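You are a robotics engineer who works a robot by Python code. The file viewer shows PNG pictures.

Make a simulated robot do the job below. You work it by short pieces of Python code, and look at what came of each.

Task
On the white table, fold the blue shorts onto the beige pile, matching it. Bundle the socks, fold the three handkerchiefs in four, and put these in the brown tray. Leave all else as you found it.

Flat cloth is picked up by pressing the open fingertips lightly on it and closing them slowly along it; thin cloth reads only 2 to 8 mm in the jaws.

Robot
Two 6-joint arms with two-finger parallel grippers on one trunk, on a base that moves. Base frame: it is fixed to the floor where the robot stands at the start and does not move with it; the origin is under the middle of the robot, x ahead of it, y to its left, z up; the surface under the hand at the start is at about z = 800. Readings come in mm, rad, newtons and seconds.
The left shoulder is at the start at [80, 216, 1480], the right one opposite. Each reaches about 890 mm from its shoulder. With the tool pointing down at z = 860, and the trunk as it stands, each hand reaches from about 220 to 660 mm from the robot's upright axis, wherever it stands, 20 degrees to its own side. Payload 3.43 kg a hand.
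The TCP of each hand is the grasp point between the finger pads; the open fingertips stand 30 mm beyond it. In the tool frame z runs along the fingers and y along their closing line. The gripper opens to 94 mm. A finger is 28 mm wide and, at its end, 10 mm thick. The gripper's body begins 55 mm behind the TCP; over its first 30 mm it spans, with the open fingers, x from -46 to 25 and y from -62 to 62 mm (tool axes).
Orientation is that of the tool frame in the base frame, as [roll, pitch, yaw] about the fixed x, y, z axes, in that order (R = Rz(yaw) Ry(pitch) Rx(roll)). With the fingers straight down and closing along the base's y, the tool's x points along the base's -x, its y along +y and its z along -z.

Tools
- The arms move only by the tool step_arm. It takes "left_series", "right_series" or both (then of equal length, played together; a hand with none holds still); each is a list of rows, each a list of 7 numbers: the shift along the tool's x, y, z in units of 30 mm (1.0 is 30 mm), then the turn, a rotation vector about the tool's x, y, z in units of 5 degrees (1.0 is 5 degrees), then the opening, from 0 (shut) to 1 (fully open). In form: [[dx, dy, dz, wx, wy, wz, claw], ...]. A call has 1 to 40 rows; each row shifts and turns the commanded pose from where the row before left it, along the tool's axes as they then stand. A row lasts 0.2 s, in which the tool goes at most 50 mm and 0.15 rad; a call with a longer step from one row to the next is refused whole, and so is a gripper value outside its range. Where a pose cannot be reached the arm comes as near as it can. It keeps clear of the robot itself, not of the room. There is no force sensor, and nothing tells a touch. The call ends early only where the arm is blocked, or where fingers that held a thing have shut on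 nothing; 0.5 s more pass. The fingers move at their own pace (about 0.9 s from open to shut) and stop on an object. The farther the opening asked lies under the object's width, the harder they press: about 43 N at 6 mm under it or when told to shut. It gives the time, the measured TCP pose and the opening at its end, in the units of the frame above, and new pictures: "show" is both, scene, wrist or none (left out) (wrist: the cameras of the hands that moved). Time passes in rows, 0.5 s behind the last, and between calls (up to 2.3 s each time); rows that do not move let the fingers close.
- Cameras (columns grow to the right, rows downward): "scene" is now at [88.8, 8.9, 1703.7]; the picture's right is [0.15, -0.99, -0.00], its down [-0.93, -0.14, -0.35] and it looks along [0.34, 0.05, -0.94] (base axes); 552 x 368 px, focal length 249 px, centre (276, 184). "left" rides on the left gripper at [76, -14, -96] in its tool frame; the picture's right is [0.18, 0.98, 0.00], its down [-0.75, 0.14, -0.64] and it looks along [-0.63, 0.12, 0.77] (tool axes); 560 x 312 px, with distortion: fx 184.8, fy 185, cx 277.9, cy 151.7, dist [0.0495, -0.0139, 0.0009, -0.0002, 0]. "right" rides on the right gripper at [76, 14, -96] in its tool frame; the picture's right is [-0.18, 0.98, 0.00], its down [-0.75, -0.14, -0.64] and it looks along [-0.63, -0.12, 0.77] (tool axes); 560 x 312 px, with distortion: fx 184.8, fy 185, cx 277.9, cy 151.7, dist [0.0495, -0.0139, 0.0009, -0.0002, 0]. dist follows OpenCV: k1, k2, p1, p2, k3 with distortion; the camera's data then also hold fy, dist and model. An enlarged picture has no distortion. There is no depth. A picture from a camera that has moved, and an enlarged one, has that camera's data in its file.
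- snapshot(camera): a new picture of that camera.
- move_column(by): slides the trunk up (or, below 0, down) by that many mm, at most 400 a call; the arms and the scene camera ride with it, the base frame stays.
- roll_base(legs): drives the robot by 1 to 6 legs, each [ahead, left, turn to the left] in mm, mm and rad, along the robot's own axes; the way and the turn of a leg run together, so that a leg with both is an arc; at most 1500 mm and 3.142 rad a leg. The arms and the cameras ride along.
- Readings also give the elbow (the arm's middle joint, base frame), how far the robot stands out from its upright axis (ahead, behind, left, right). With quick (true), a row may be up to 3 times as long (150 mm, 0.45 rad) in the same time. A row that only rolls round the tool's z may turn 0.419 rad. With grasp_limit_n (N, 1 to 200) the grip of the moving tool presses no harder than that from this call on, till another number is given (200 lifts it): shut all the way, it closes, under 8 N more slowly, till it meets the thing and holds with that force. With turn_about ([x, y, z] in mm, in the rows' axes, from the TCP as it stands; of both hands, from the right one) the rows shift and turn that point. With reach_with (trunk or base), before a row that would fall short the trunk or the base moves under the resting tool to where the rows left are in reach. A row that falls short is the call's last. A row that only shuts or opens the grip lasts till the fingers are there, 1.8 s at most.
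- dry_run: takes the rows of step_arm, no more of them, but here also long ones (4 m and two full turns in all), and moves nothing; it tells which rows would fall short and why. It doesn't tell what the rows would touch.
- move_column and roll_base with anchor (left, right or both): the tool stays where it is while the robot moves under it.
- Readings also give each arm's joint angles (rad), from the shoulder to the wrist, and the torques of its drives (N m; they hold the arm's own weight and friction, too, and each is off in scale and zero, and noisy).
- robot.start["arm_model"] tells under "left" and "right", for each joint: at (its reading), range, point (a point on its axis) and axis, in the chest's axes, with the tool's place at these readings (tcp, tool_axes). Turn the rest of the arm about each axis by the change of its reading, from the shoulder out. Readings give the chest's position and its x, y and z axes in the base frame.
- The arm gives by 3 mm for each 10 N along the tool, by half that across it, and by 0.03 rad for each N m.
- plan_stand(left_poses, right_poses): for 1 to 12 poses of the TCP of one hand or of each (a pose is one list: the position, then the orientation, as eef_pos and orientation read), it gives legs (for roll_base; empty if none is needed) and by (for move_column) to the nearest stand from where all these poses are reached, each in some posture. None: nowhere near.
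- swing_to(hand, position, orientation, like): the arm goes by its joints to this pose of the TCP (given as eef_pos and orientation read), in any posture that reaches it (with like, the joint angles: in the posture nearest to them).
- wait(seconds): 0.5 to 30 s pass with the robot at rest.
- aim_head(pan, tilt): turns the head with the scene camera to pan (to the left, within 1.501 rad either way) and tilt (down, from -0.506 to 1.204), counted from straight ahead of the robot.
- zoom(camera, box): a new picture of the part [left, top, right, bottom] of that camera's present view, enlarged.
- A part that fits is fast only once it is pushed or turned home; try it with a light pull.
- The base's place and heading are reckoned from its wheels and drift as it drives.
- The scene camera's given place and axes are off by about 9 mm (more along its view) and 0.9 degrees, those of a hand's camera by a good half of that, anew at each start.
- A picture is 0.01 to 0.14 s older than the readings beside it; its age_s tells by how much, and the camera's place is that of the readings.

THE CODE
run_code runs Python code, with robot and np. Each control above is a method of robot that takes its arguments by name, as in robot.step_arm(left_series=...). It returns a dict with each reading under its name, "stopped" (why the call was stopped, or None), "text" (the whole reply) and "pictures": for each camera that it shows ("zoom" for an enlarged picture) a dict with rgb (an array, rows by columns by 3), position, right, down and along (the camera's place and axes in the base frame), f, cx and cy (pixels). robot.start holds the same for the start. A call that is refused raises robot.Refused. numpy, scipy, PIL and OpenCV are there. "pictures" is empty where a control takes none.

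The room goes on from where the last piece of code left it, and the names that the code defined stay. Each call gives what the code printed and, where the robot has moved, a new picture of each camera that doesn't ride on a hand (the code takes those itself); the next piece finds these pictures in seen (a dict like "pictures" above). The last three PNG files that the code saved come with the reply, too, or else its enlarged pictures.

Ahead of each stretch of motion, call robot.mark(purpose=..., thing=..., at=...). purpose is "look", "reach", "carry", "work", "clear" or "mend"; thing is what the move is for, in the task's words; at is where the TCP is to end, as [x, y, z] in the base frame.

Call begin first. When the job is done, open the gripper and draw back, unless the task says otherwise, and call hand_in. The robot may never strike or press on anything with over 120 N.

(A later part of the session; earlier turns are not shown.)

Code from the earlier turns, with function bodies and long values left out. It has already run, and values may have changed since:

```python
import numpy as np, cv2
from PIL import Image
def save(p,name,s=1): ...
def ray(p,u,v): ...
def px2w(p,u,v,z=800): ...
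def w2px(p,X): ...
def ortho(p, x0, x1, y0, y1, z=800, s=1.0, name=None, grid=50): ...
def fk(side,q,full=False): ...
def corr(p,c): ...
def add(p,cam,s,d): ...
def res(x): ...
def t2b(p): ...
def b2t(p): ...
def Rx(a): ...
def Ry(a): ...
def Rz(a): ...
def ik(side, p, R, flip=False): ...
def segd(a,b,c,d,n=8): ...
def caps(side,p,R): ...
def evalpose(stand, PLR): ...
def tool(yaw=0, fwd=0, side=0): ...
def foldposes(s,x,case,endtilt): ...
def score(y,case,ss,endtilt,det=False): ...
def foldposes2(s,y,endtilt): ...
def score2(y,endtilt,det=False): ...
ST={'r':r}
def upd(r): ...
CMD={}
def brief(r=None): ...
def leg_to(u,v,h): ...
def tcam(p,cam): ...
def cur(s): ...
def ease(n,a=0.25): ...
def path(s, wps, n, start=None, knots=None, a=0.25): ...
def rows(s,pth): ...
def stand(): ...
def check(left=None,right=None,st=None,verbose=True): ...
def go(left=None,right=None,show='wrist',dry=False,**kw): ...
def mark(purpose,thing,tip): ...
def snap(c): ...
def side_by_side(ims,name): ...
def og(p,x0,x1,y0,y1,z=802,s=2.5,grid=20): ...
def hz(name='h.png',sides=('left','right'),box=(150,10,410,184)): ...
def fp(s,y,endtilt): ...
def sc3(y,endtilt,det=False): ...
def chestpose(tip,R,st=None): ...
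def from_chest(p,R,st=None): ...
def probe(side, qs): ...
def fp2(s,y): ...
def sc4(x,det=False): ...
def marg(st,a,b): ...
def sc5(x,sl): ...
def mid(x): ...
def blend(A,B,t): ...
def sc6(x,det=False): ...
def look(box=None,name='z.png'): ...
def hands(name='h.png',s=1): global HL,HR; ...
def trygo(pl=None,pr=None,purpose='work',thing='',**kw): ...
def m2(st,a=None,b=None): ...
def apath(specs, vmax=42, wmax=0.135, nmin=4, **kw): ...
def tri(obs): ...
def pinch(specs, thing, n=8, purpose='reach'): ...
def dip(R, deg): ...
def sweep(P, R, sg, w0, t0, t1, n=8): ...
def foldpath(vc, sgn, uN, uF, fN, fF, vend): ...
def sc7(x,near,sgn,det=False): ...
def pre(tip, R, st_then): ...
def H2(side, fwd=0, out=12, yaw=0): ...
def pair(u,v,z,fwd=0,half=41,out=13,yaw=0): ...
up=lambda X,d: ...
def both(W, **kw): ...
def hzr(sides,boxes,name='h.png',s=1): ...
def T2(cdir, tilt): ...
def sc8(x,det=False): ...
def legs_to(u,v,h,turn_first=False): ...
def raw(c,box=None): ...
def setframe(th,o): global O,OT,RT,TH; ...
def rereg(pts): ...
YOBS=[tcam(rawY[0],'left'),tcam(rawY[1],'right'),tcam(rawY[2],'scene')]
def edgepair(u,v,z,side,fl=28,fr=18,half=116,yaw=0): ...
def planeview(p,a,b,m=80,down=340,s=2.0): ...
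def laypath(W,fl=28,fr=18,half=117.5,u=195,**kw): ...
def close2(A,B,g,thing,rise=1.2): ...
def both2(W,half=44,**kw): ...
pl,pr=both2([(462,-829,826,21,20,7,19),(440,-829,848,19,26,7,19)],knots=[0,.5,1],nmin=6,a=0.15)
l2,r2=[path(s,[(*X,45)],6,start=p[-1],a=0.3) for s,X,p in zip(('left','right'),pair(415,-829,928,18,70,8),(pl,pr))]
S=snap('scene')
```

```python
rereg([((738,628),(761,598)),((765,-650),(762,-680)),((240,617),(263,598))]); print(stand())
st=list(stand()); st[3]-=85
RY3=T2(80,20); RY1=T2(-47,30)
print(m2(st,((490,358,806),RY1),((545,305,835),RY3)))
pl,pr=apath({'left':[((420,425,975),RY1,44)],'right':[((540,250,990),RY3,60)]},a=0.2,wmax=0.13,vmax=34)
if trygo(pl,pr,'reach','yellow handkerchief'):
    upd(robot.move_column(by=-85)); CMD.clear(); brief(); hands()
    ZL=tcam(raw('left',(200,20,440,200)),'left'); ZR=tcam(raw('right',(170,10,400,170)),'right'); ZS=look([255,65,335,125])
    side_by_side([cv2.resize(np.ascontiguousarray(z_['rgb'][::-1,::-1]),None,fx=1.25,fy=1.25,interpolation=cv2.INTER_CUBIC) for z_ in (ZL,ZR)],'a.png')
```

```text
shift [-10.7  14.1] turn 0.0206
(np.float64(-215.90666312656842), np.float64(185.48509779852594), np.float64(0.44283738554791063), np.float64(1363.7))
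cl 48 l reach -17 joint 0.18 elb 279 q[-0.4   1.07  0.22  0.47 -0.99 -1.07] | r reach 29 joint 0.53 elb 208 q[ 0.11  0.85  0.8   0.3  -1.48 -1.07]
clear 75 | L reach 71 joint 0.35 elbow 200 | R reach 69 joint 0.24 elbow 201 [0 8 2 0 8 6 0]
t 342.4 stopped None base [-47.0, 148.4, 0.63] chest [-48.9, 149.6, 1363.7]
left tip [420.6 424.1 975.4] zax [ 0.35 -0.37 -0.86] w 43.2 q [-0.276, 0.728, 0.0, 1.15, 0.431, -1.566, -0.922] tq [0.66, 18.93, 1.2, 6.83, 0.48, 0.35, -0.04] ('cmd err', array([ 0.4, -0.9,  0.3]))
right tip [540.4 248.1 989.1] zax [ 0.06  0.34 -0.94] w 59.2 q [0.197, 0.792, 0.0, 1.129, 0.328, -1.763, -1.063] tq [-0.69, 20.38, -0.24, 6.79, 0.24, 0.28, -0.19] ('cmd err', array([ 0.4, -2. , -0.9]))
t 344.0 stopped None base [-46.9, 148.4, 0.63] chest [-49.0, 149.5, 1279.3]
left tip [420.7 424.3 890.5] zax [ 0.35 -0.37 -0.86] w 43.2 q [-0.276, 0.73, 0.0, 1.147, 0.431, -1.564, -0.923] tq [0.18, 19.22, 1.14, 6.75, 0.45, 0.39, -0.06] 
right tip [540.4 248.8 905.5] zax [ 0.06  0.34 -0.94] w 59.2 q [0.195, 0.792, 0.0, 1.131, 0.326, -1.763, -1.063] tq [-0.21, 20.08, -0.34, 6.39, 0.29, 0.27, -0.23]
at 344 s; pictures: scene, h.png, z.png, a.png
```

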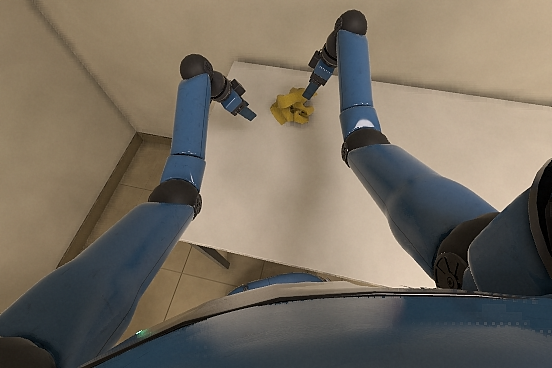

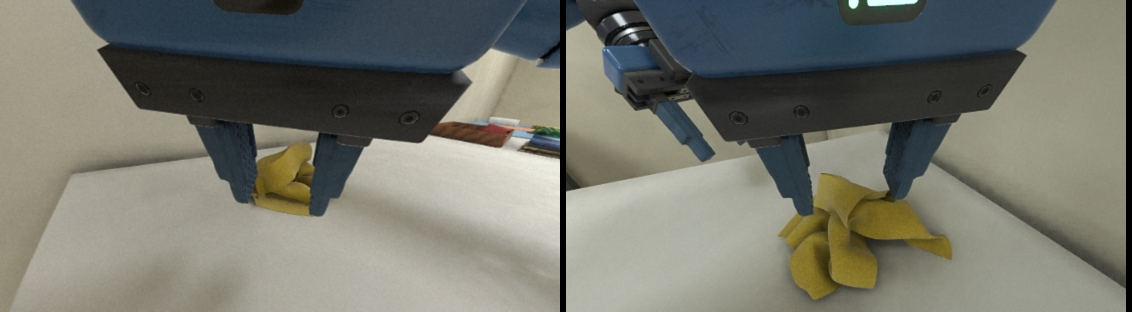

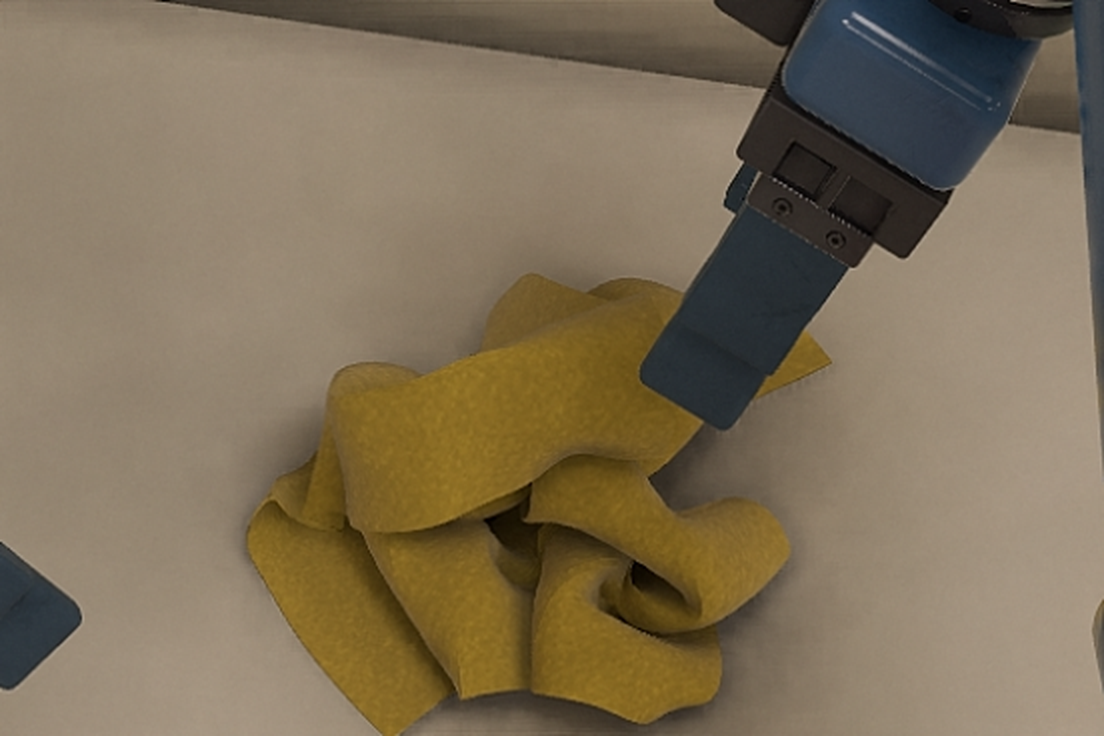

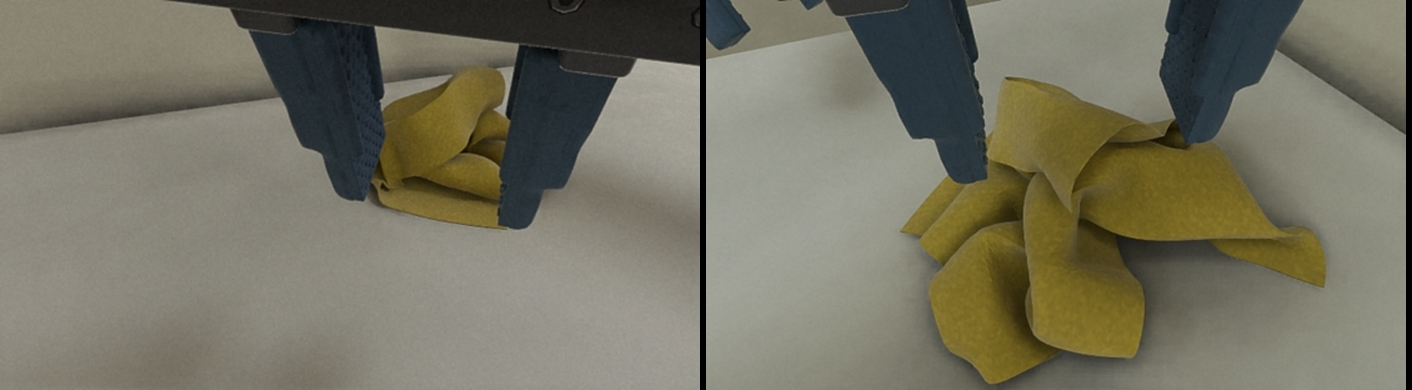

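```python
def zr(x,y): return (ZR,560-(x-706)/1.25,312-y/1.25)
def zs_(x,y): return (ZS,x/2,y/2)
for n,a,b in [('Y2',zr(1325,287),zs_(830,362)),('Y1',zr(902,232),zs_(388,739)),('Y3',zr(1070,207),zs_(648,476)),('near edge on lump',zr(1041,171),zs_(575,455)),('near edge low',zr(992,158),zs_(400,532)),('lump tip',zr(1133,357),zs_(788,550)),('lump2 tip',zr(990,383),zs_(645,723)),('fold next to Y1',zr(920,243),zs_(462,697))]:
    X=tri([a,b]); print(n,X.round(1),'resid',(w2px(a[0],X)-a[1:]).round(1),(w2px(b[0],X)-b[1:]).round(1),'R on table',px2w(*a,801.5).round(),'S',px2w(*b,801.5).round())
side_by_side([og(ZS,440,680,200,440,z=845,s=2.8,grid=20),og(ZR,440,680,200,440,z=845,s=2.8,grid=20)],'b.png')
```

```text
Y2 [640.3 220.  800.4] resid [-0.2  1.6] [0.5 1.2] R on table [639. 219. 802.] S [640. 220. 802.]
Y1 [465.1 325.3 798.2] resid [-0.5  1.5] [0.9 1.3] R on table [465. 321. 802.] S [463. 325. 802.]
Y3 [540.3 265.9 843.8] resid [ 0.8 -2.8] [-1.  -2.3] R on table [551. 302. 802.] S [581. 268. 802.]
near edge on lump [534.9 286.  850.4] resid [-0.3  1. ] [0.4 0.9] R on table [544. 334. 802.] S [585. 292. 802.]
near edge low [519.  333.  824.4] resid [-1.   2.6] [1.2 2.9] R on table [519. 356. 802.] S [543. 338. 802.]
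lump tip [547.5 220.6 813.1] resid [-0.1  3.7] [1.6 1.8] R on table [549. 224. 802.] S [560. 222. 802.]
lump2 tip [495.8 249.6 784.4] resid [-1.7 12. ] [6.2 5.9] R on table [495. 236. 802.] S [485. 253. 802.]
fold next to Y1 [475.5 305.4 809.2] resid [-0.7  2.1] [1.2 1.8] R on table [474. 311. 802.] S [483. 307. 802.]
at 344 s; pictures: b.png
```

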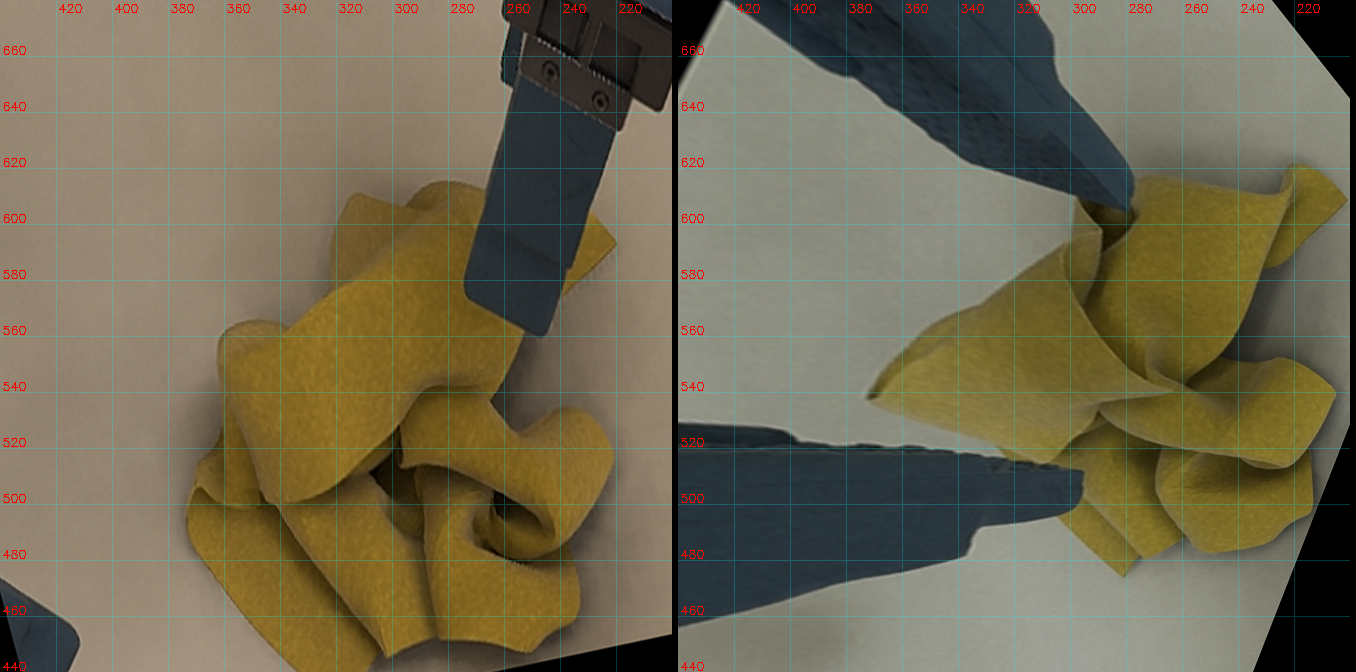

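```python
def zl(x,y): return (ZL,560-x/1.25,312-y/1.25)
def curve_match(a,cam_pts):
    best=None
    P=np.array(cam_pts,float)
    for i in range(len(P)-1):
        for t in np.linspace(0,1,12):
            b=zr(*(P[i]+(P[i+1]-P[i])*t)); X=tri([a,b]); e=np.linalg.norm(w2px(a[0],X)-a[1:]-np.array([0.7,1.2]))
            if best is None or e<best[0]: best=(e,X)
    return best
far_edge=[(1070,207),(1077,178),(1090,153),(1110,134),(1135,124),(1155,128),(1170,137)]
print('far edge',curve_match(zs_(700,421),far_edge))
for p in [(440,88),(462,70),(480,67),(500,72),(505,95)]:
    a=zl(*p); d=ray(*a); print(p,[ (a[0]['position']+d*(v-a[0]['position'][1])/d[1]).round().tolist() for v in (310,290,270)])
for p in [(1005,78),(1050,82),(1085,102),(1135,123)]:
    a=zr(*p); d=ray(*a); print(p,[ (a[0]['position']+d*(v-a[0]['position'][1])/d[1]).round().tolist() for v in (350,320,290,275)])
for p in [(420,375),(500,347),(600,308),(660,290)]:
    print(p,[px2w(*zs_(*p),z).round().tolist() for z in (845,855,865)])
```

```text
far edge (np.float64(0.272134518989241), array([538.19839037, 251.90401801, 866.96880311]))
(440, 88) [[559.0, 310.0, 863.0], [583.0, 290.0, 852.0], [607.0, 270.0, 842.0]]
(462, 70) [[535.0, 310.0, 884.0], [557.0, 290.0, 876.0], [579.0, 270.0, 868.0]]
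(480, 67) [[517.0, 310.0, 891.0], [537.0, 290.0, 884.0], [557.0, 270.0, 876.0]]
(500, 72) [[498.0, 310.0, 893.0], [516.0, 290.0, 885.0], [534.0, 270.0, 878.0]]
(505, 95) [[491.0, 310.0, 879.0], [508.0, 290.0, 870.0], [526.0, 270.0, 862.0]]
(1005, 78) [[534.0, 350.0, 860.0], [530.0, 320.0, 880.0], [526.0, 290.0, 899.0], [524.0, 275.0, 909.0]]
(1050, 82) [[559.0, 350.0, 850.0], [551.0, 320.0, 871.0], [544.0, 290.0, 892.0], [540.0, 275.0, 903.0]]
(1085, 102) [[579.0, 350.0, 829.0], [569.0, 320.0, 853.0], [558.0, 290.0, 877.0], [553.0, 275.0, 889.0]]
(1135, 123) [[613.0, 350.0, 802.0], [598.0, 320.0, 830.0], [583.0, 290.0, 858.0], [575.0, 275.0, 872.0]]
(420, 375) [[563.0, 337.0, 845.0], [553.0, 335.0, 855.0], [542.0, 333.0, 865.0]]
(500, 347) [[579.0, 316.0, 845.0], [568.0, 315.0, 855.0], [558.0, 313.0, 865.0]]
(600, 308) [[601.0, 290.0, 845.0], [590.0, 289.0, 855.0], [579.0, 288.0, 865.0]]
(660, 290) [[612.0, 274.0, 845.0], [601.0, 273.0, 855.0], [590.0, 272.0, 865.0]]
at 344 s; pictures: none, as the robot has not moved
```

```python
brief()
hands()
```

```text
t 344.0 stopped None base [-46.9, 148.4, 0.63] chest [-49.0, 149.5, 1279.3]
left tip [420.7 424.3 890.5] zax [ 0.35 -0.37 -0.86] w 43.2 q [-0.276, 0.73, 0.0, 1.147, 0.431, -1.564, -0.923] tq [0.18, 19.22, 1.14, 6.75, 0.45, 0.39, -0.06] 
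right tip [540.4 248.8 905.5] zax [ 0.06  0.34 -0.94] w 59.2 q [0.195, 0.792, 0.0, 1.131, 0.326, -1.763, -1.063] tq [-0.21, 20.08, -0.34, 6.39, 0.29, 0.27, -0.23]
at 344 s; pictures: h.png
```

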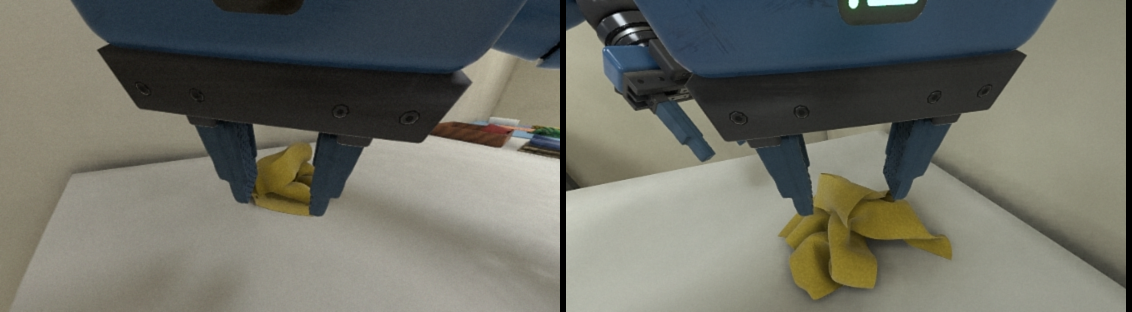

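```python
pz=raw('right',(160,0,360,150)); save2=lambda im,n:__import__('PIL.Image').Image.fromarray(im).save(n)
save2(cv2.resize(np.ascontiguousarray(pz['rgb'][::-1,::-1]),None,fx=2,fy=2,interpolation=cv2.INTER_CUBIC),'a.png')
pl_=raw('left',(210,70,330,190))
save2(cv2.resize(np.ascontiguousarray(pl_['rgb'][::-1,::-1]),None,fx=2,fy=2,interpolation=cv2.INTER_CUBIC),'b.png')
S=snap('scene'); save2(cv2.resize(S['rgb'],None,fx=2,fy=2),'c.png')
print(pz.keys(), pz['position'], pz['rgb'].shape)
```

```text
dict_keys(['position', 'right', 'down', 'along', 'f', 'cx', 'cy', 'age_s', 'rgb']) [668.4 242.  997.5] (312, 560, 3)
at 344 s; pictures: a.png, b.png, c.png
```

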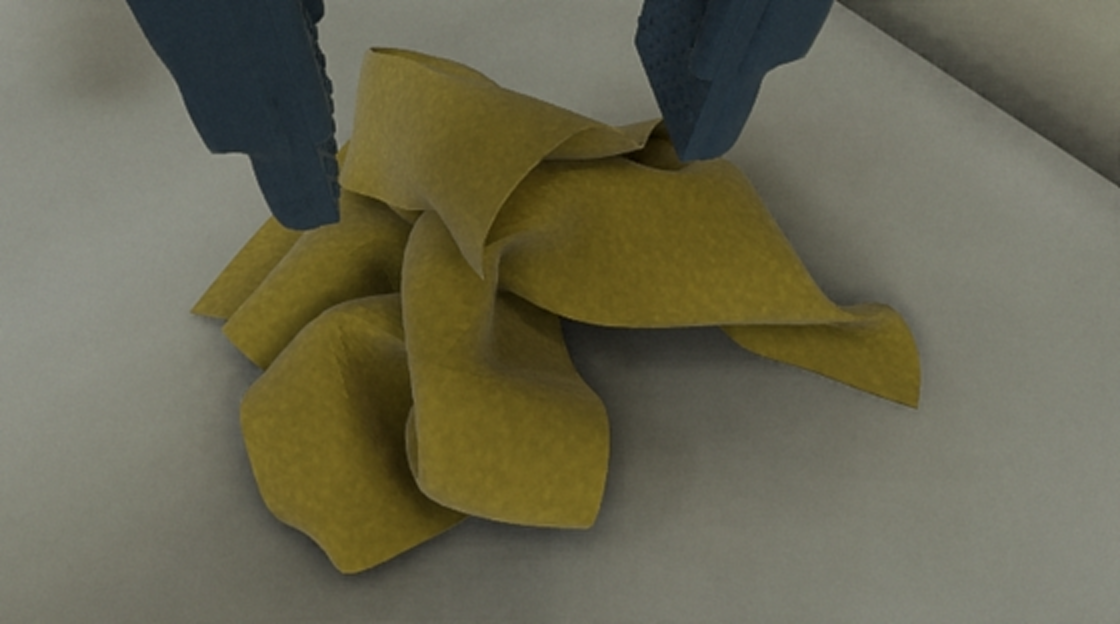

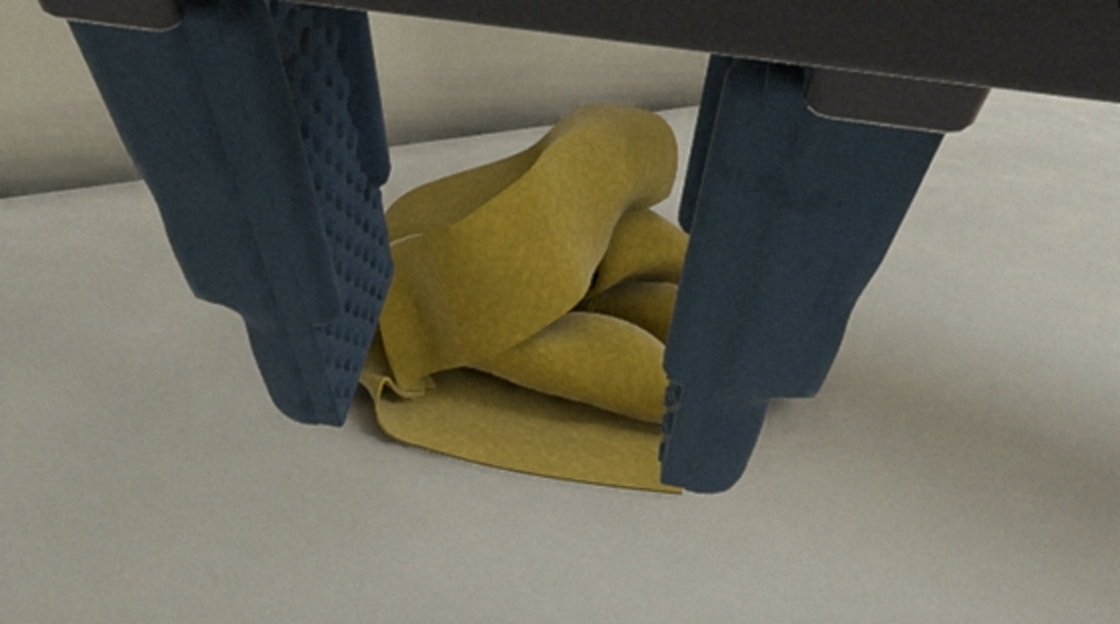

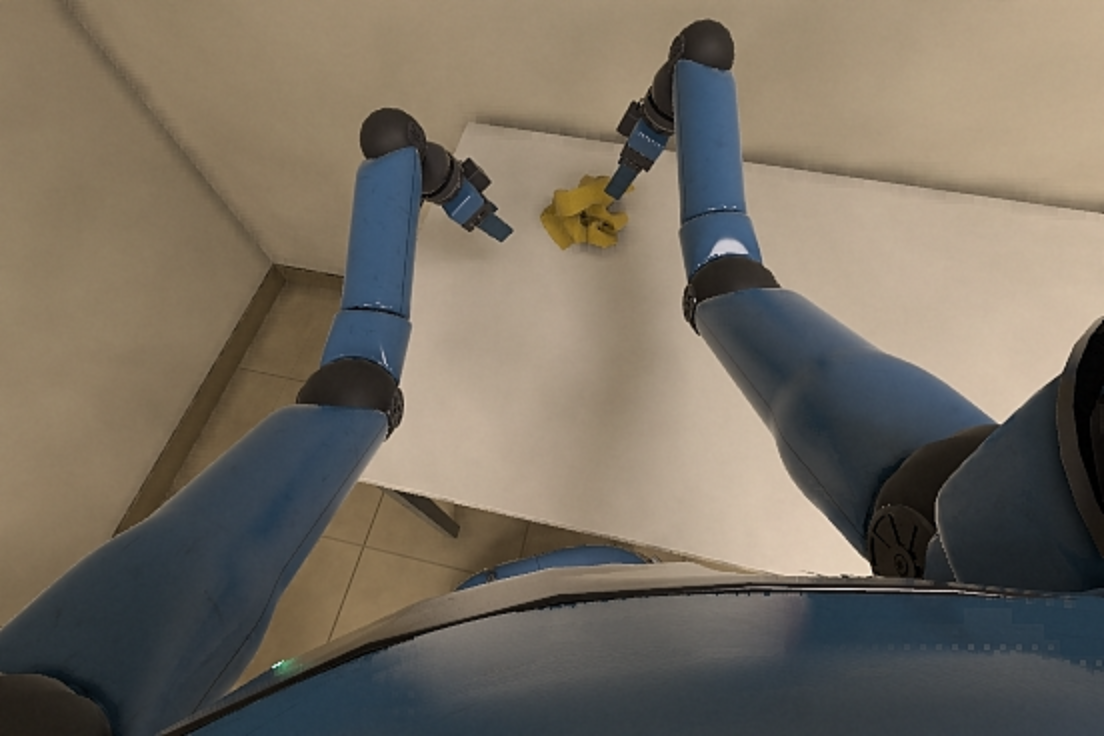

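```python
PR=tcam(pz,'right'); PL=tcam(pl_,'left')
PS=look((255,70,335,140))
print(PR['position'],PL['position'],PS['position'],PS['rgb'].shape)
def rot2(p,x,y):
    H,W=p['rgb'].shape[:2]; return (W-1-(x-0.5)/2,H-1-(y-0.5)/2)
def epi(pa,pts,pb,rotb,zs=(830,840,850,860,870,880)):
    im=cv2.resize(np.ascontiguousarray(pb['rgb'][::-1,::-1] if rotb else pb['rgb']),None,fx=2,fy=2,interpolation=cv2.INTER_CUBIC)
    H,W=pb['rgb'].shape[:2]; cols=[(255,0,0),(0,255,0),(0,0,255),(255,0,255),(0,255,255),(255,255,255),(255,128,0)]
    for k,(x,y) in enumerate(pts):
        for z in zs:
            X=px2w(pa,x,y,z); q=w2px(pb,X)
            if rotb: q=np.array([W-1-q[0],H-1-q[1]])
            q=(q*2+.5).round().astype(int); cv2.circle(im,tuple(int(a) for a in q),3,cols[k%7],-1)
            if z in (zs[0],zs[-1]): cv2.putText(im,str(z),tuple(int(a) for a in q+4),cv2.FONT_HERSHEY_SIMPLEX,0.4,cols[k%7],1)
    return im
pts=[rot2(PR,*q) for q in [(480,275),(430,210),(345,188),(372,48),(545,160),(590,125),(640,148)]]
save2(epi(PR,pts,PL,True),'a.png'); save2(epi(PR,pts,PS,False),'b.png')
for q in pts: print([px2w(PR,*q,z).round(0).tolist() for z in (840,860,880)])
```

```text
[505.82017643 139.46520662 997.8287533 ] [321.74035886 504.86238109 962.63577767] [-118.45569993  212.75090312 1501.53040264] (368, 552, 3)
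[[541.0, 269.0, 840.0], [537.0, 252.0, 860.0], [532.0, 236.0, 880.0]]
[[536.0, 295.0, 840.0], [532.0, 275.0, 860.0], [528.0, 255.0, 880.0]]
[[516.0, 312.0, 840.0], [515.0, 290.0, 860.0], [514.0, 268.0, 880.0]]
[[539.0, 379.0, 840.0], [535.0, 349.0, 860.0], [531.0, 319.0, 880.0]]
[[573.0, 300.0, 840.0], [564.0, 280.0, 860.0], [556.0, 259.0, 880.0]]
[[592.0, 309.0, 840.0], [581.0, 287.0, 860.0], [570.0, 266.0, 880.0]]
[[600.0, 294.0, 840.0], [588.0, 274.0, 860.0], [576.0, 255.0, 880.0]]
at 344 s; pictures: z.png, a.png, b.png
```

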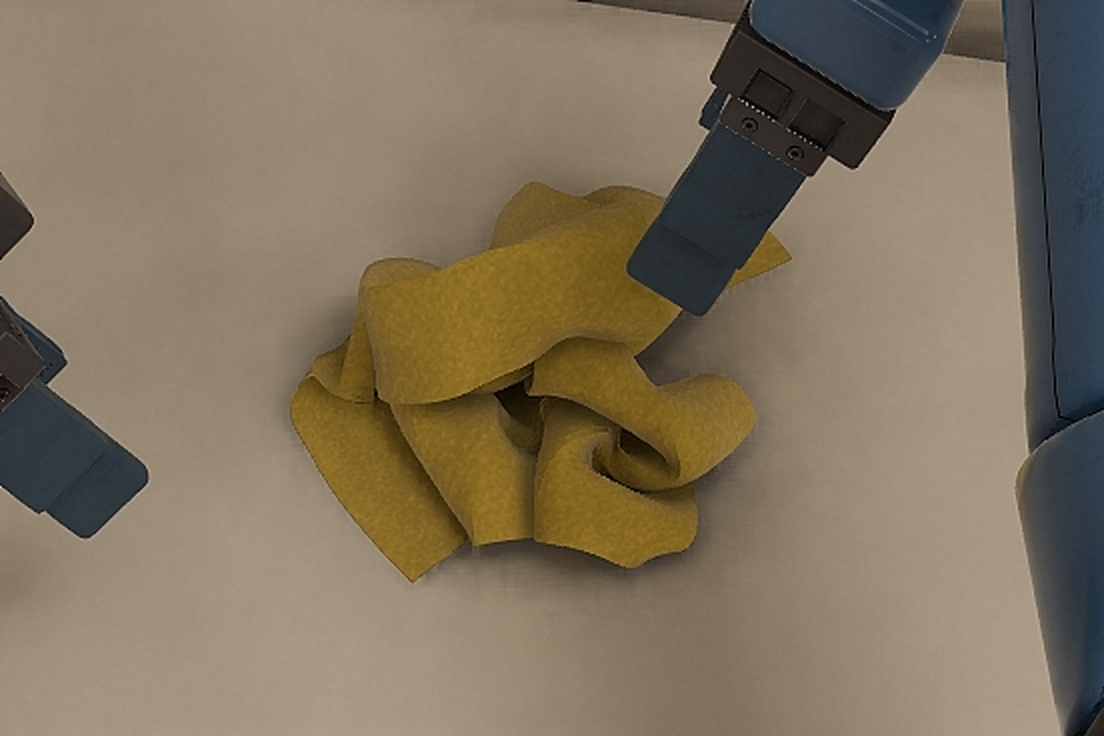

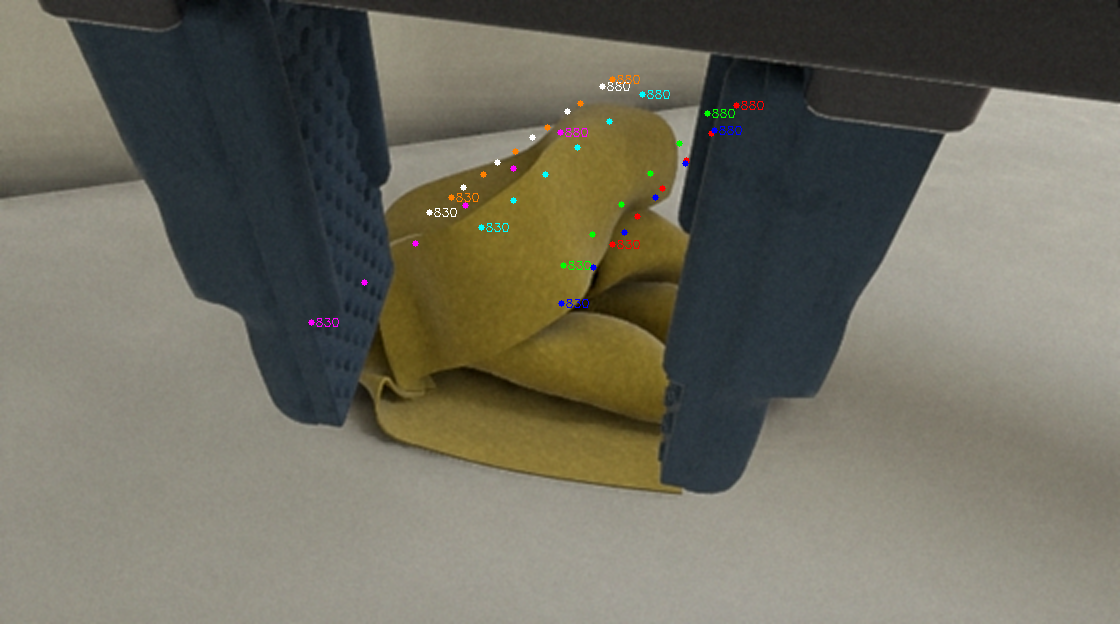

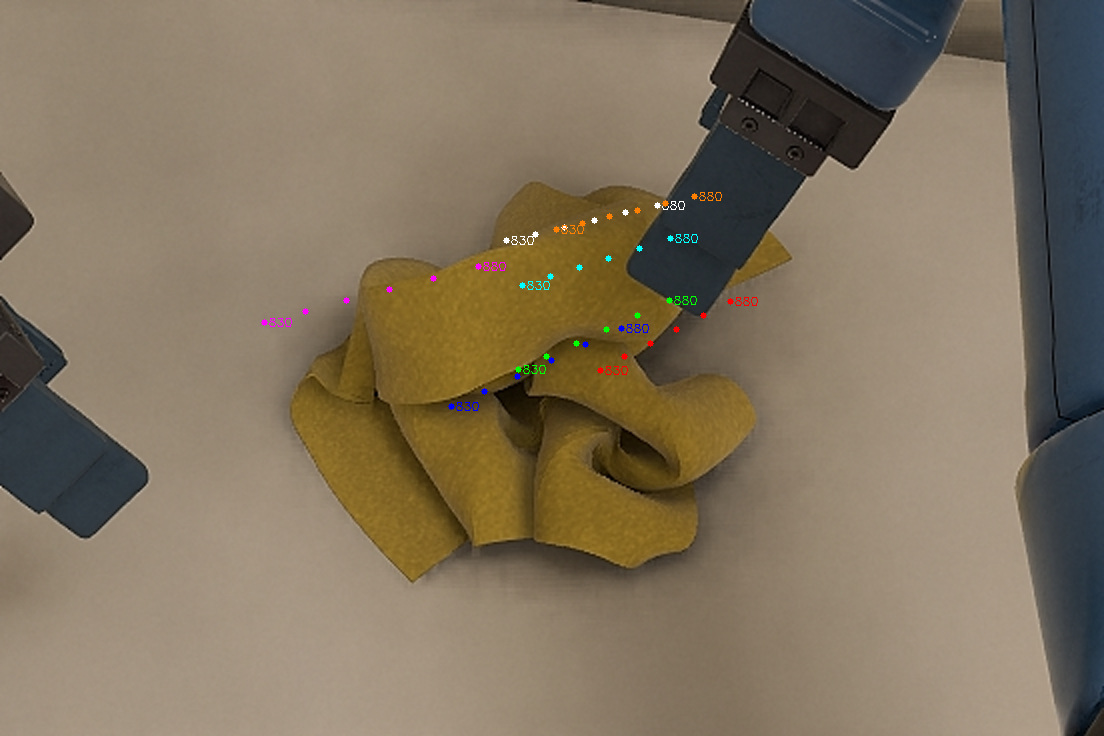

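```python
side_by_side([og(PS,440,600,240,420,z=802,s=3),og(PL,440,600,240,420,z=802,s=3),og(PR,440,600,240,420,z=802,s=3)],'a.png')
print('Y1 scene',px2w(PS,413/2,582/2,802).round(),'right',px2w(PR,*rot2(PR,191,312),802).round(),'left',px2w(PL,*rot2(PL,682,492),802).round())
print('edge scene',px2w(PS,292/2,415/2,802).round(),px2w(PS,350/2,505/2,802).round(),'left',px2w(PL,*rot2(PL,395,442),802).round(),px2w(PL,*rot2(PL,520,472),802).round())
st=stand(); print(st)
for tl in (30,35,40,45):
    print(tl,m2(st,(np.array([500,335,801+14*np.sin(np.radians(tl))]),T2(-47,tl)),(np.array([552,281,855.]),RY3)))
```

```text
Y1 scene [462. 325. 802.] right [465. 321. 802.] left [456. 328. 802.]
edge scene [527. 382. 802.] [491. 353. 802.] left [514. 382. 802.] [486. 360. 802.]
(np.float64(-215.19210182976028), np.float64(183.9200412011136), np.float64(0.44261703628799387), np.float64(1279.3))
30 cl 54 l reach -24 joint 0.18 elb 282 q[-0.43  1.08  0.22  0.46 -0.98 -1.03] | r reach 36 joint 0.45 elb 207 q[ 0.15  0.85  0.87  0.31 -1.55 -1.08]
35 cl 62 l reach -17 joint 0.18 elb 275 q[-0.41  1.06  0.22  0.57 -0.93 -1.12] | r reach 36 joint 0.45 elb 207 q[ 0.15  0.85  0.87  0.31 -1.55 -1.08]
40 cl 69 l reach -12 joint 0.18 elb 268 q[-0.39  1.04  0.22  0.69 -0.89 -1.21] | r reach 36 joint 0.45 elb 207 q[ 0.15  0.85  0.87  0.31 -1.55 -1.08]
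45 cl 75 l reach -9 joint 0.18 elb 261 q[-0.37  1.02  0.22  0.81 -0.86 -1.32] | r reach 36 joint 0.45 elb 207 q[ 0.15  0.85  0.87  0.31 -1.55 -1.08]
at 344 s; pictures: a.png
```

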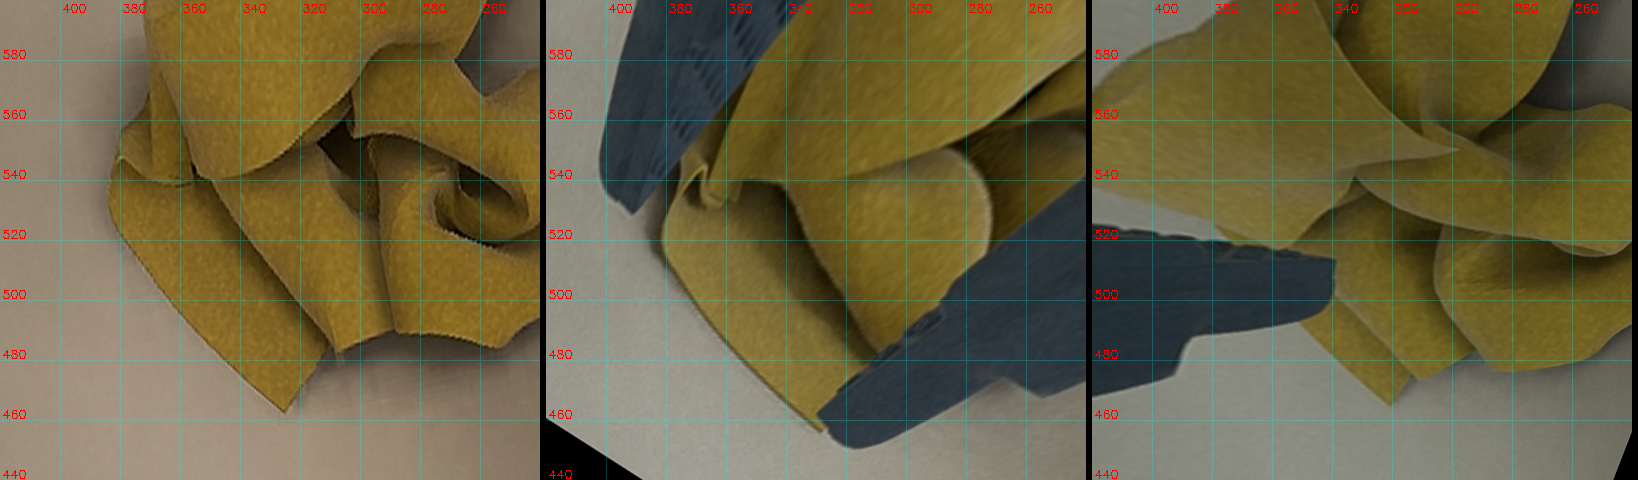

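```python
print(ST['r']['text'][:1500])
for dz in (0,-40,-70,-100):
  for dh in (0,-0.05):
    s2=(st[0],st[1],st[2]+dh,st[3]+dz)
    print(dz,dh,m2(s2,(np.array([497,338,801+14*np.sin(np.radians(35))]),T2(-47,35)),(np.array([552,281,855.]),RY3)))
print({k:v for k,v in robot.start.items() if 'col' in k or 'trunk' in k})
```

```text
clock: 344.0
left_eef_pos: [517.1, 515.5, 916.4]
left_orientation: [3.136, 0.527, 2.51]
left_width: 43.2
left_joint angles: [-0.276, 0.73, 0.0, 1.147, 0.431, -1.564, -0.923]
left_joint torques: [0.18, 19.22, 1.14, 6.75, 0.45, 0.39, -0.06]
left_elbow: [139.0, 465.0, 1034.0]
right_eef_pos: [680.5, 347.0, 933.7]
right_orientation: [-3.14, 0.353, -1.55]
right_width: 59.2
right_joint angles: [0.195, 0.792, 0.0, 1.131, 0.326, -1.763, -1.063]
right_joint torques: [-0.21, 20.08, -0.34, 6.39, 0.29, 0.27, -0.23]
right_elbow: [400.0, 144.0, 1052.0]
trunk travel left (down, up): [-610.0, 230.0]
robot x, y, heading: [-46.9, 148.4, 0.63]
stands out: [750.0, 380.0, 300.0, 380.0]
chest position: [-49.0, 149.5, 1279.3]
chest axes: [[0.8053, 0.5928, -0.0002], [-0.5928, 0.8053, 0.0], [0.0002, 0.0001, 1.0]]
head pan, tilt: [-0.25, 1.1]
0 0 cl 65 l reach -15 joint 0.18 elb 275 q[-0.41  1.06  0.22  0.57 -0.93 -1.12] | r reach 36 joint 0.45 elb 207 q[ 0.15  0.85  0.87  0.31 -1.55 -1.08]
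0 -0.05 cl 65 l reach -4 joint 0.18 elb 272 q[-0.36  1.05  0.22  0.57 -0.93 -1.13] | r reach 26 joint 0.50 elb 222 q[ 0.09  0.9   0.77  0.31 -1.51 -1.09]
-40 0 cl 65 l reach 0 joint 0.22 elb 247 q[-0.41  1.1   0.26  0.54 -0.99 -1.08] | r reach 47 joint 0.35 elb 171 q[ 0.15  0.86  0.97  0.31 -1.66 -1.05]
-40 -0.05 cl 65 l reach 11 joint 0.54 elb 196 q[-0.36  0.94  0.58  0.5  -1.14 -0.98] | r reach 37 joint 0.39 elb 184 q[ 0.09  0.9   0.88  0.31 -1.62 -1.05]
-70 0 cl 65 l reach 10 joint 0.53 elb 183 q[-0.41  1.    0.56  0.49 -1.17 -0.96] | r reach 54 joint 0.28 elb 147 q[ 0.15  0.88  1.02  0.31 -1.73 -1.02]
-70 -0.05 cl 65 l reach 21 joint 0.61 elb 159 q[-0.36  0.92  0.71  0.48 -1.24 -0.92] | r reach 44 joint 0.32 elb 160 q[ 0.09  0.92  0.94  0.31 -1.69 -1.03]
-100 0 cl 65 l reach 19 joint 0.56 elb 148 q[-0.41  0.98  0.69  0.47 -1.27 -0.91] | r reach 60 joint 0.21 elb 126 q[ 0.15  0.91  1.06  0.32 -1.8  -1.  ]
-100 -0.05 cl 65 l reach 30 joint 0.61 elb 128 q[-0.36  0.92  0.81  0.46 -1.33 -0.88] | r reach 50 joint 0.25 elb 138 q[ 0.09  0.95  0.99  0.31 -1.76 -1.01]
{'trunk travel left (down, up)': [-812.0, 28.0]}
at 344 s; pictures: none, as the robot has not moved
```

```python
hY=np.array([0.68,0.733,0]); sY=np.array([0.733,-0.68,0]); Y1=np.array([462,324,0.])
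RY1=T2(-43,35); PY1=Y1+36*hY+20.5*sY+[0,0,806.3]
PY3=np.array([552,281,855.])
mark('reach','yellow handkerchief corners',PY1)
r=upd(robot.move_column(by=-78,anchor='both')); CMD.clear(); brief()
aL=PY1-RY1[:,2]*16+[0,0,4]; aR=PY3-RY3[:,2]*14
pl,pr=apath({'left':[(aL,RY1,44)],'right':[(aR,RY3,68)]},vmax=26,nmin=6)
print(trygo(pl,pr,'reach','yellow handkerchief corners')); brief()
def zz(boxl=(190,40,370,200),boxr=(170,20,370,180)):
    global PL,PR
    PL=tcam(raw('left',boxl),'left'); PR=tcam(raw('right',boxr),'right')
    for p,n in ((PL,'a.png'),(PR,'b.png')): save2(cv2.resize(np.ascontiguousarray(p['rgb'][::-1,::-1]),None,fx=2,fy=2,interpolation=cv2.INTER_CUBIC),n)
zz(); PS=look((255,70,335,140))
```

```text
t 345.7 stopped None base [-47.0, 148.4, 0.63] chest [-49.0, 149.5, 1201.3]
left tip [420.9 423.9 890.8] zax [ 0.34 -0.37 -0.87] w 43.2 q [-0.276, 0.806, 0.0, 1.257, 0.436, -1.74, -0.84] tq [0.78, 19.93, 1.32, 6.03, 0.45, 0.44, -0.02] 
right tip [541.  248.7 905.5] zax [ 0.06  0.34 -0.94] w 59.2 q [0.195, 0.878, 0.0, 1.222, 0.342, -1.929, -1.004] tq [-0.18, 20.68, -0.09, 6.09, 0.3, 0.31, -0.22] 
clear 72 | L reach 25 joint 0.30 elbow 118 | R reach 61 joint 0.09 elbow 139 [6 6 0 0 6 0 0]
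t 347.8 stopped None base [-47.0, 148.4, 0.63] chest [-48.9, 149.6, 1201.3]
left tip [494.5 342.6 822.8] zax [ 0.42 -0.39 -0.82] w 43.2 q [-0.41, 0.927, 0.0, 0.77, 0.433, -1.265, -0.822] tq [0.25, 21.43, 1.14, 7.31, 0.49, 0.43, 0.01] ('cmd err', array([-0.3, -0.2, -0.6]))
right tip [550.8 276.2 866.9] zax [ 0.06  0.34 -0.94] w 68.2 q [0.155, 0.888, 0.0, 1.073, 0.321, -1.787, -1.007] tq [-0.06, 21.83, -0.31, 6.18, 0.38, 0.23, -0.2] ('cmd err', array([-0.4, -0.1, -1.2]))
True
t 347.8 stopped None base [-47.0, 148.4, 0.63] chest [-48.9, 149.6, 1201.3]
left tip [494.5 342.6 822.8] zax [ 0.42 -0.39 -0.82] w 43.2 q [-0.41, 0.927, 0.0, 0.77, 0.433, -1.265, -0.822] tq [0.25, 21.43, 1.14, 7.31, 0.49, 0.43, 0.01] ('cmd err', array([-0.3, -0.2, -0.6]))
right tip [550.8 276.2 866.9] zax [ 0.06  0.34 -0.94] w 68.2 q [0.155, 0.888, 0.0, 1.073, 0.321, -1.787, -1.007] tq [-0.06, 21.83, -0.31, 6.18, 0.38, 0.23, -0.2] ('cmd err', array([-0.4, -0.1, -1.2]))
at 348 s; pictures: scene, a.png, b.png, z.png
```

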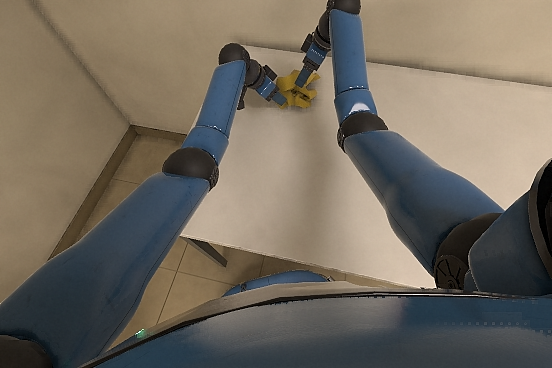

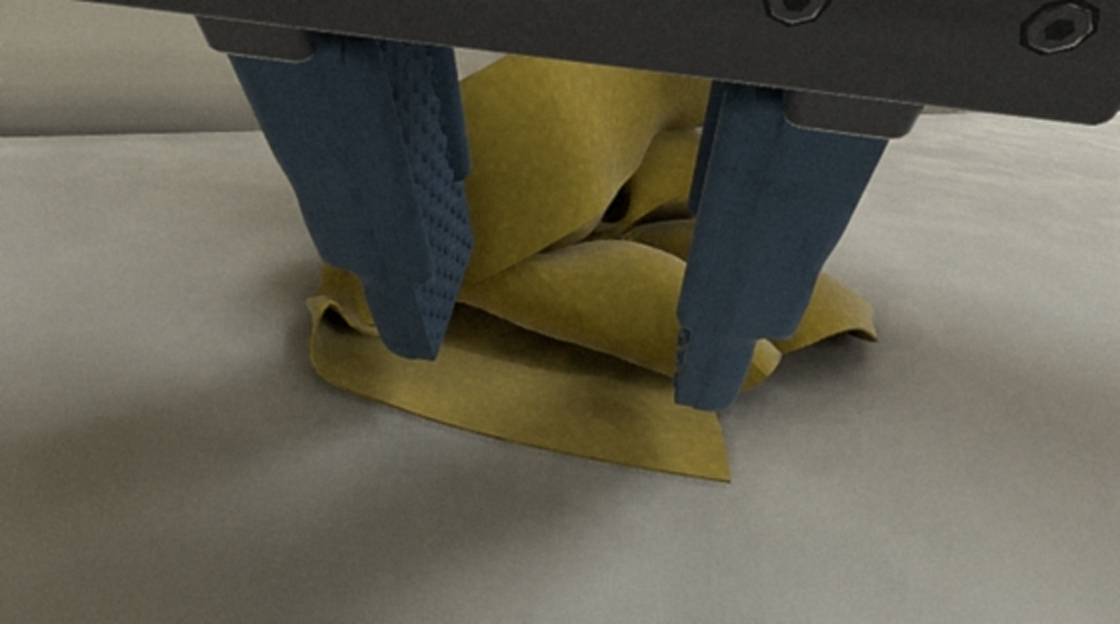

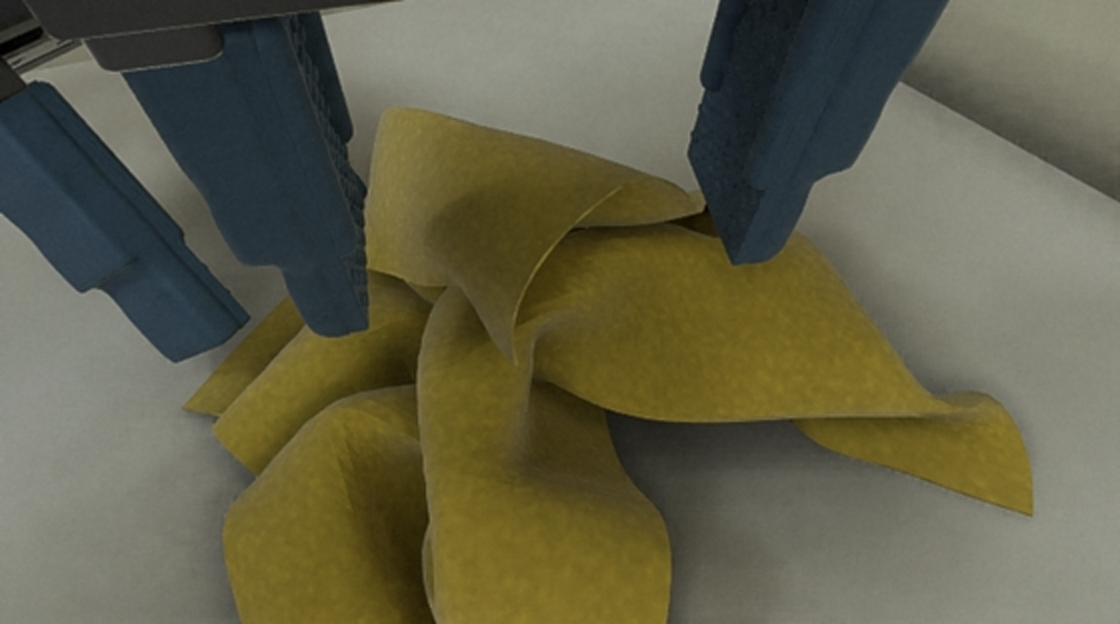

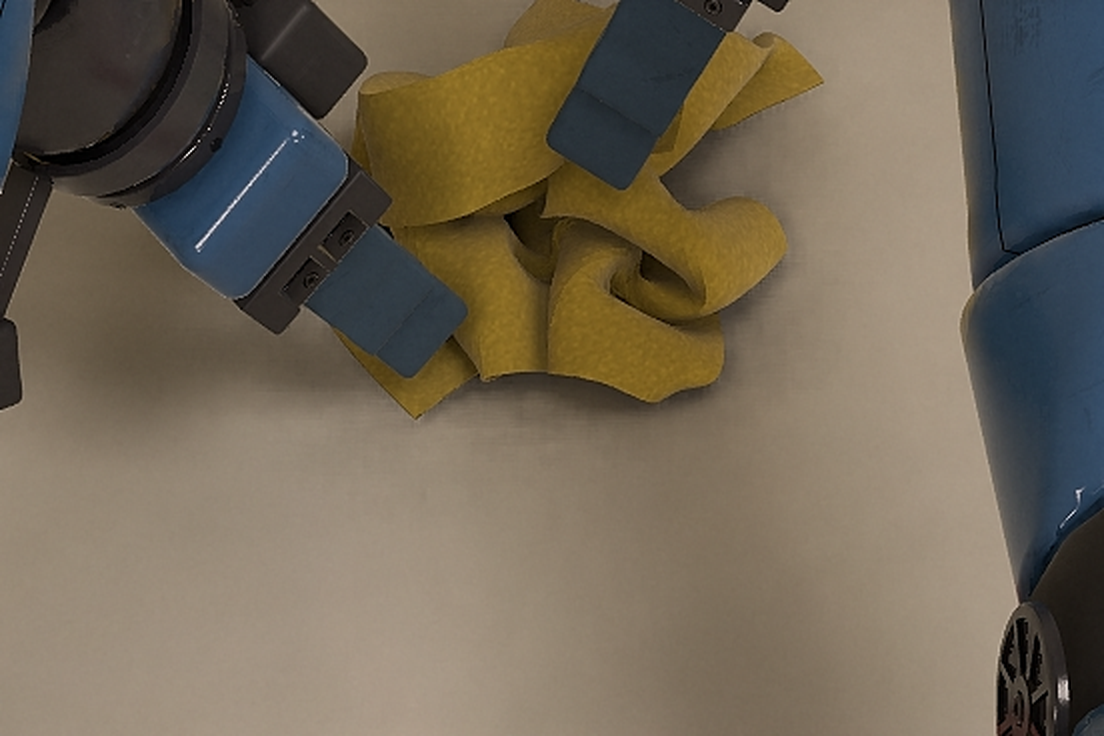

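```python
def ovl(p,poses,rot=True):
    im=cv2.resize(np.ascontiguousarray(p['rgb'][::-1,::-1] if rot else p['rgb']),None,fx=2,fy=2,interpolation=cv2.INTER_CUBIC); H,W=p['rgb'].shape[:2]
    for (tip,R,g),col in poses:
        for sg in (-1,1):
            X=np.array([tip+R[:,1]*sg*(g/2+t)+R[:,0]*x for t,x in ((0,-14),(0,14),(8,14),(8,-14))]); q=w2px(p,X)
            if rot: q=np.array([W-1,H-1])-q
            cv2.polylines(im,[(q*2+.5).round().astype(np.int32)],True,col,1,cv2.LINE_AA)
    return im
cL=cur('left'); cR=cur('right')
save2(ovl(PL,[((*cL,43),(0,255,0)),((PY1,RY1,43),(255,0,0)),((PY1,RY1,2),(0,0,255))]),'a.png')
save2(ovl(PR,[((*cR,68),(0,255,0)),((PY3,RY3,68),(255,0,0)),((PY3,RY3,2),(0,0,255))]),'b.png')
save2(ovl(PS,[((*cR,68),(0,255,0)),((PY3,RY3,68),(255,0,0)),((PY3,RY3,2),(0,0,255)),((*cL,43),(0,255,0)),((PY1,RY1,43),(255,0,0))],False),'c.png')
print('Y1 left',px2w(PL,*rot2(PL,731,481),802).round(),px2w(PL,*rot2(PL,400,410),802).round(),'scene',px2w(PS,416/2,417/2,802).round())
```

```text
Y1 left [457. 327. 802.] [501. 371. 802.] scene [462. 325. 802.]
at 348 s; pictures: a.png, b.png, c.png
```

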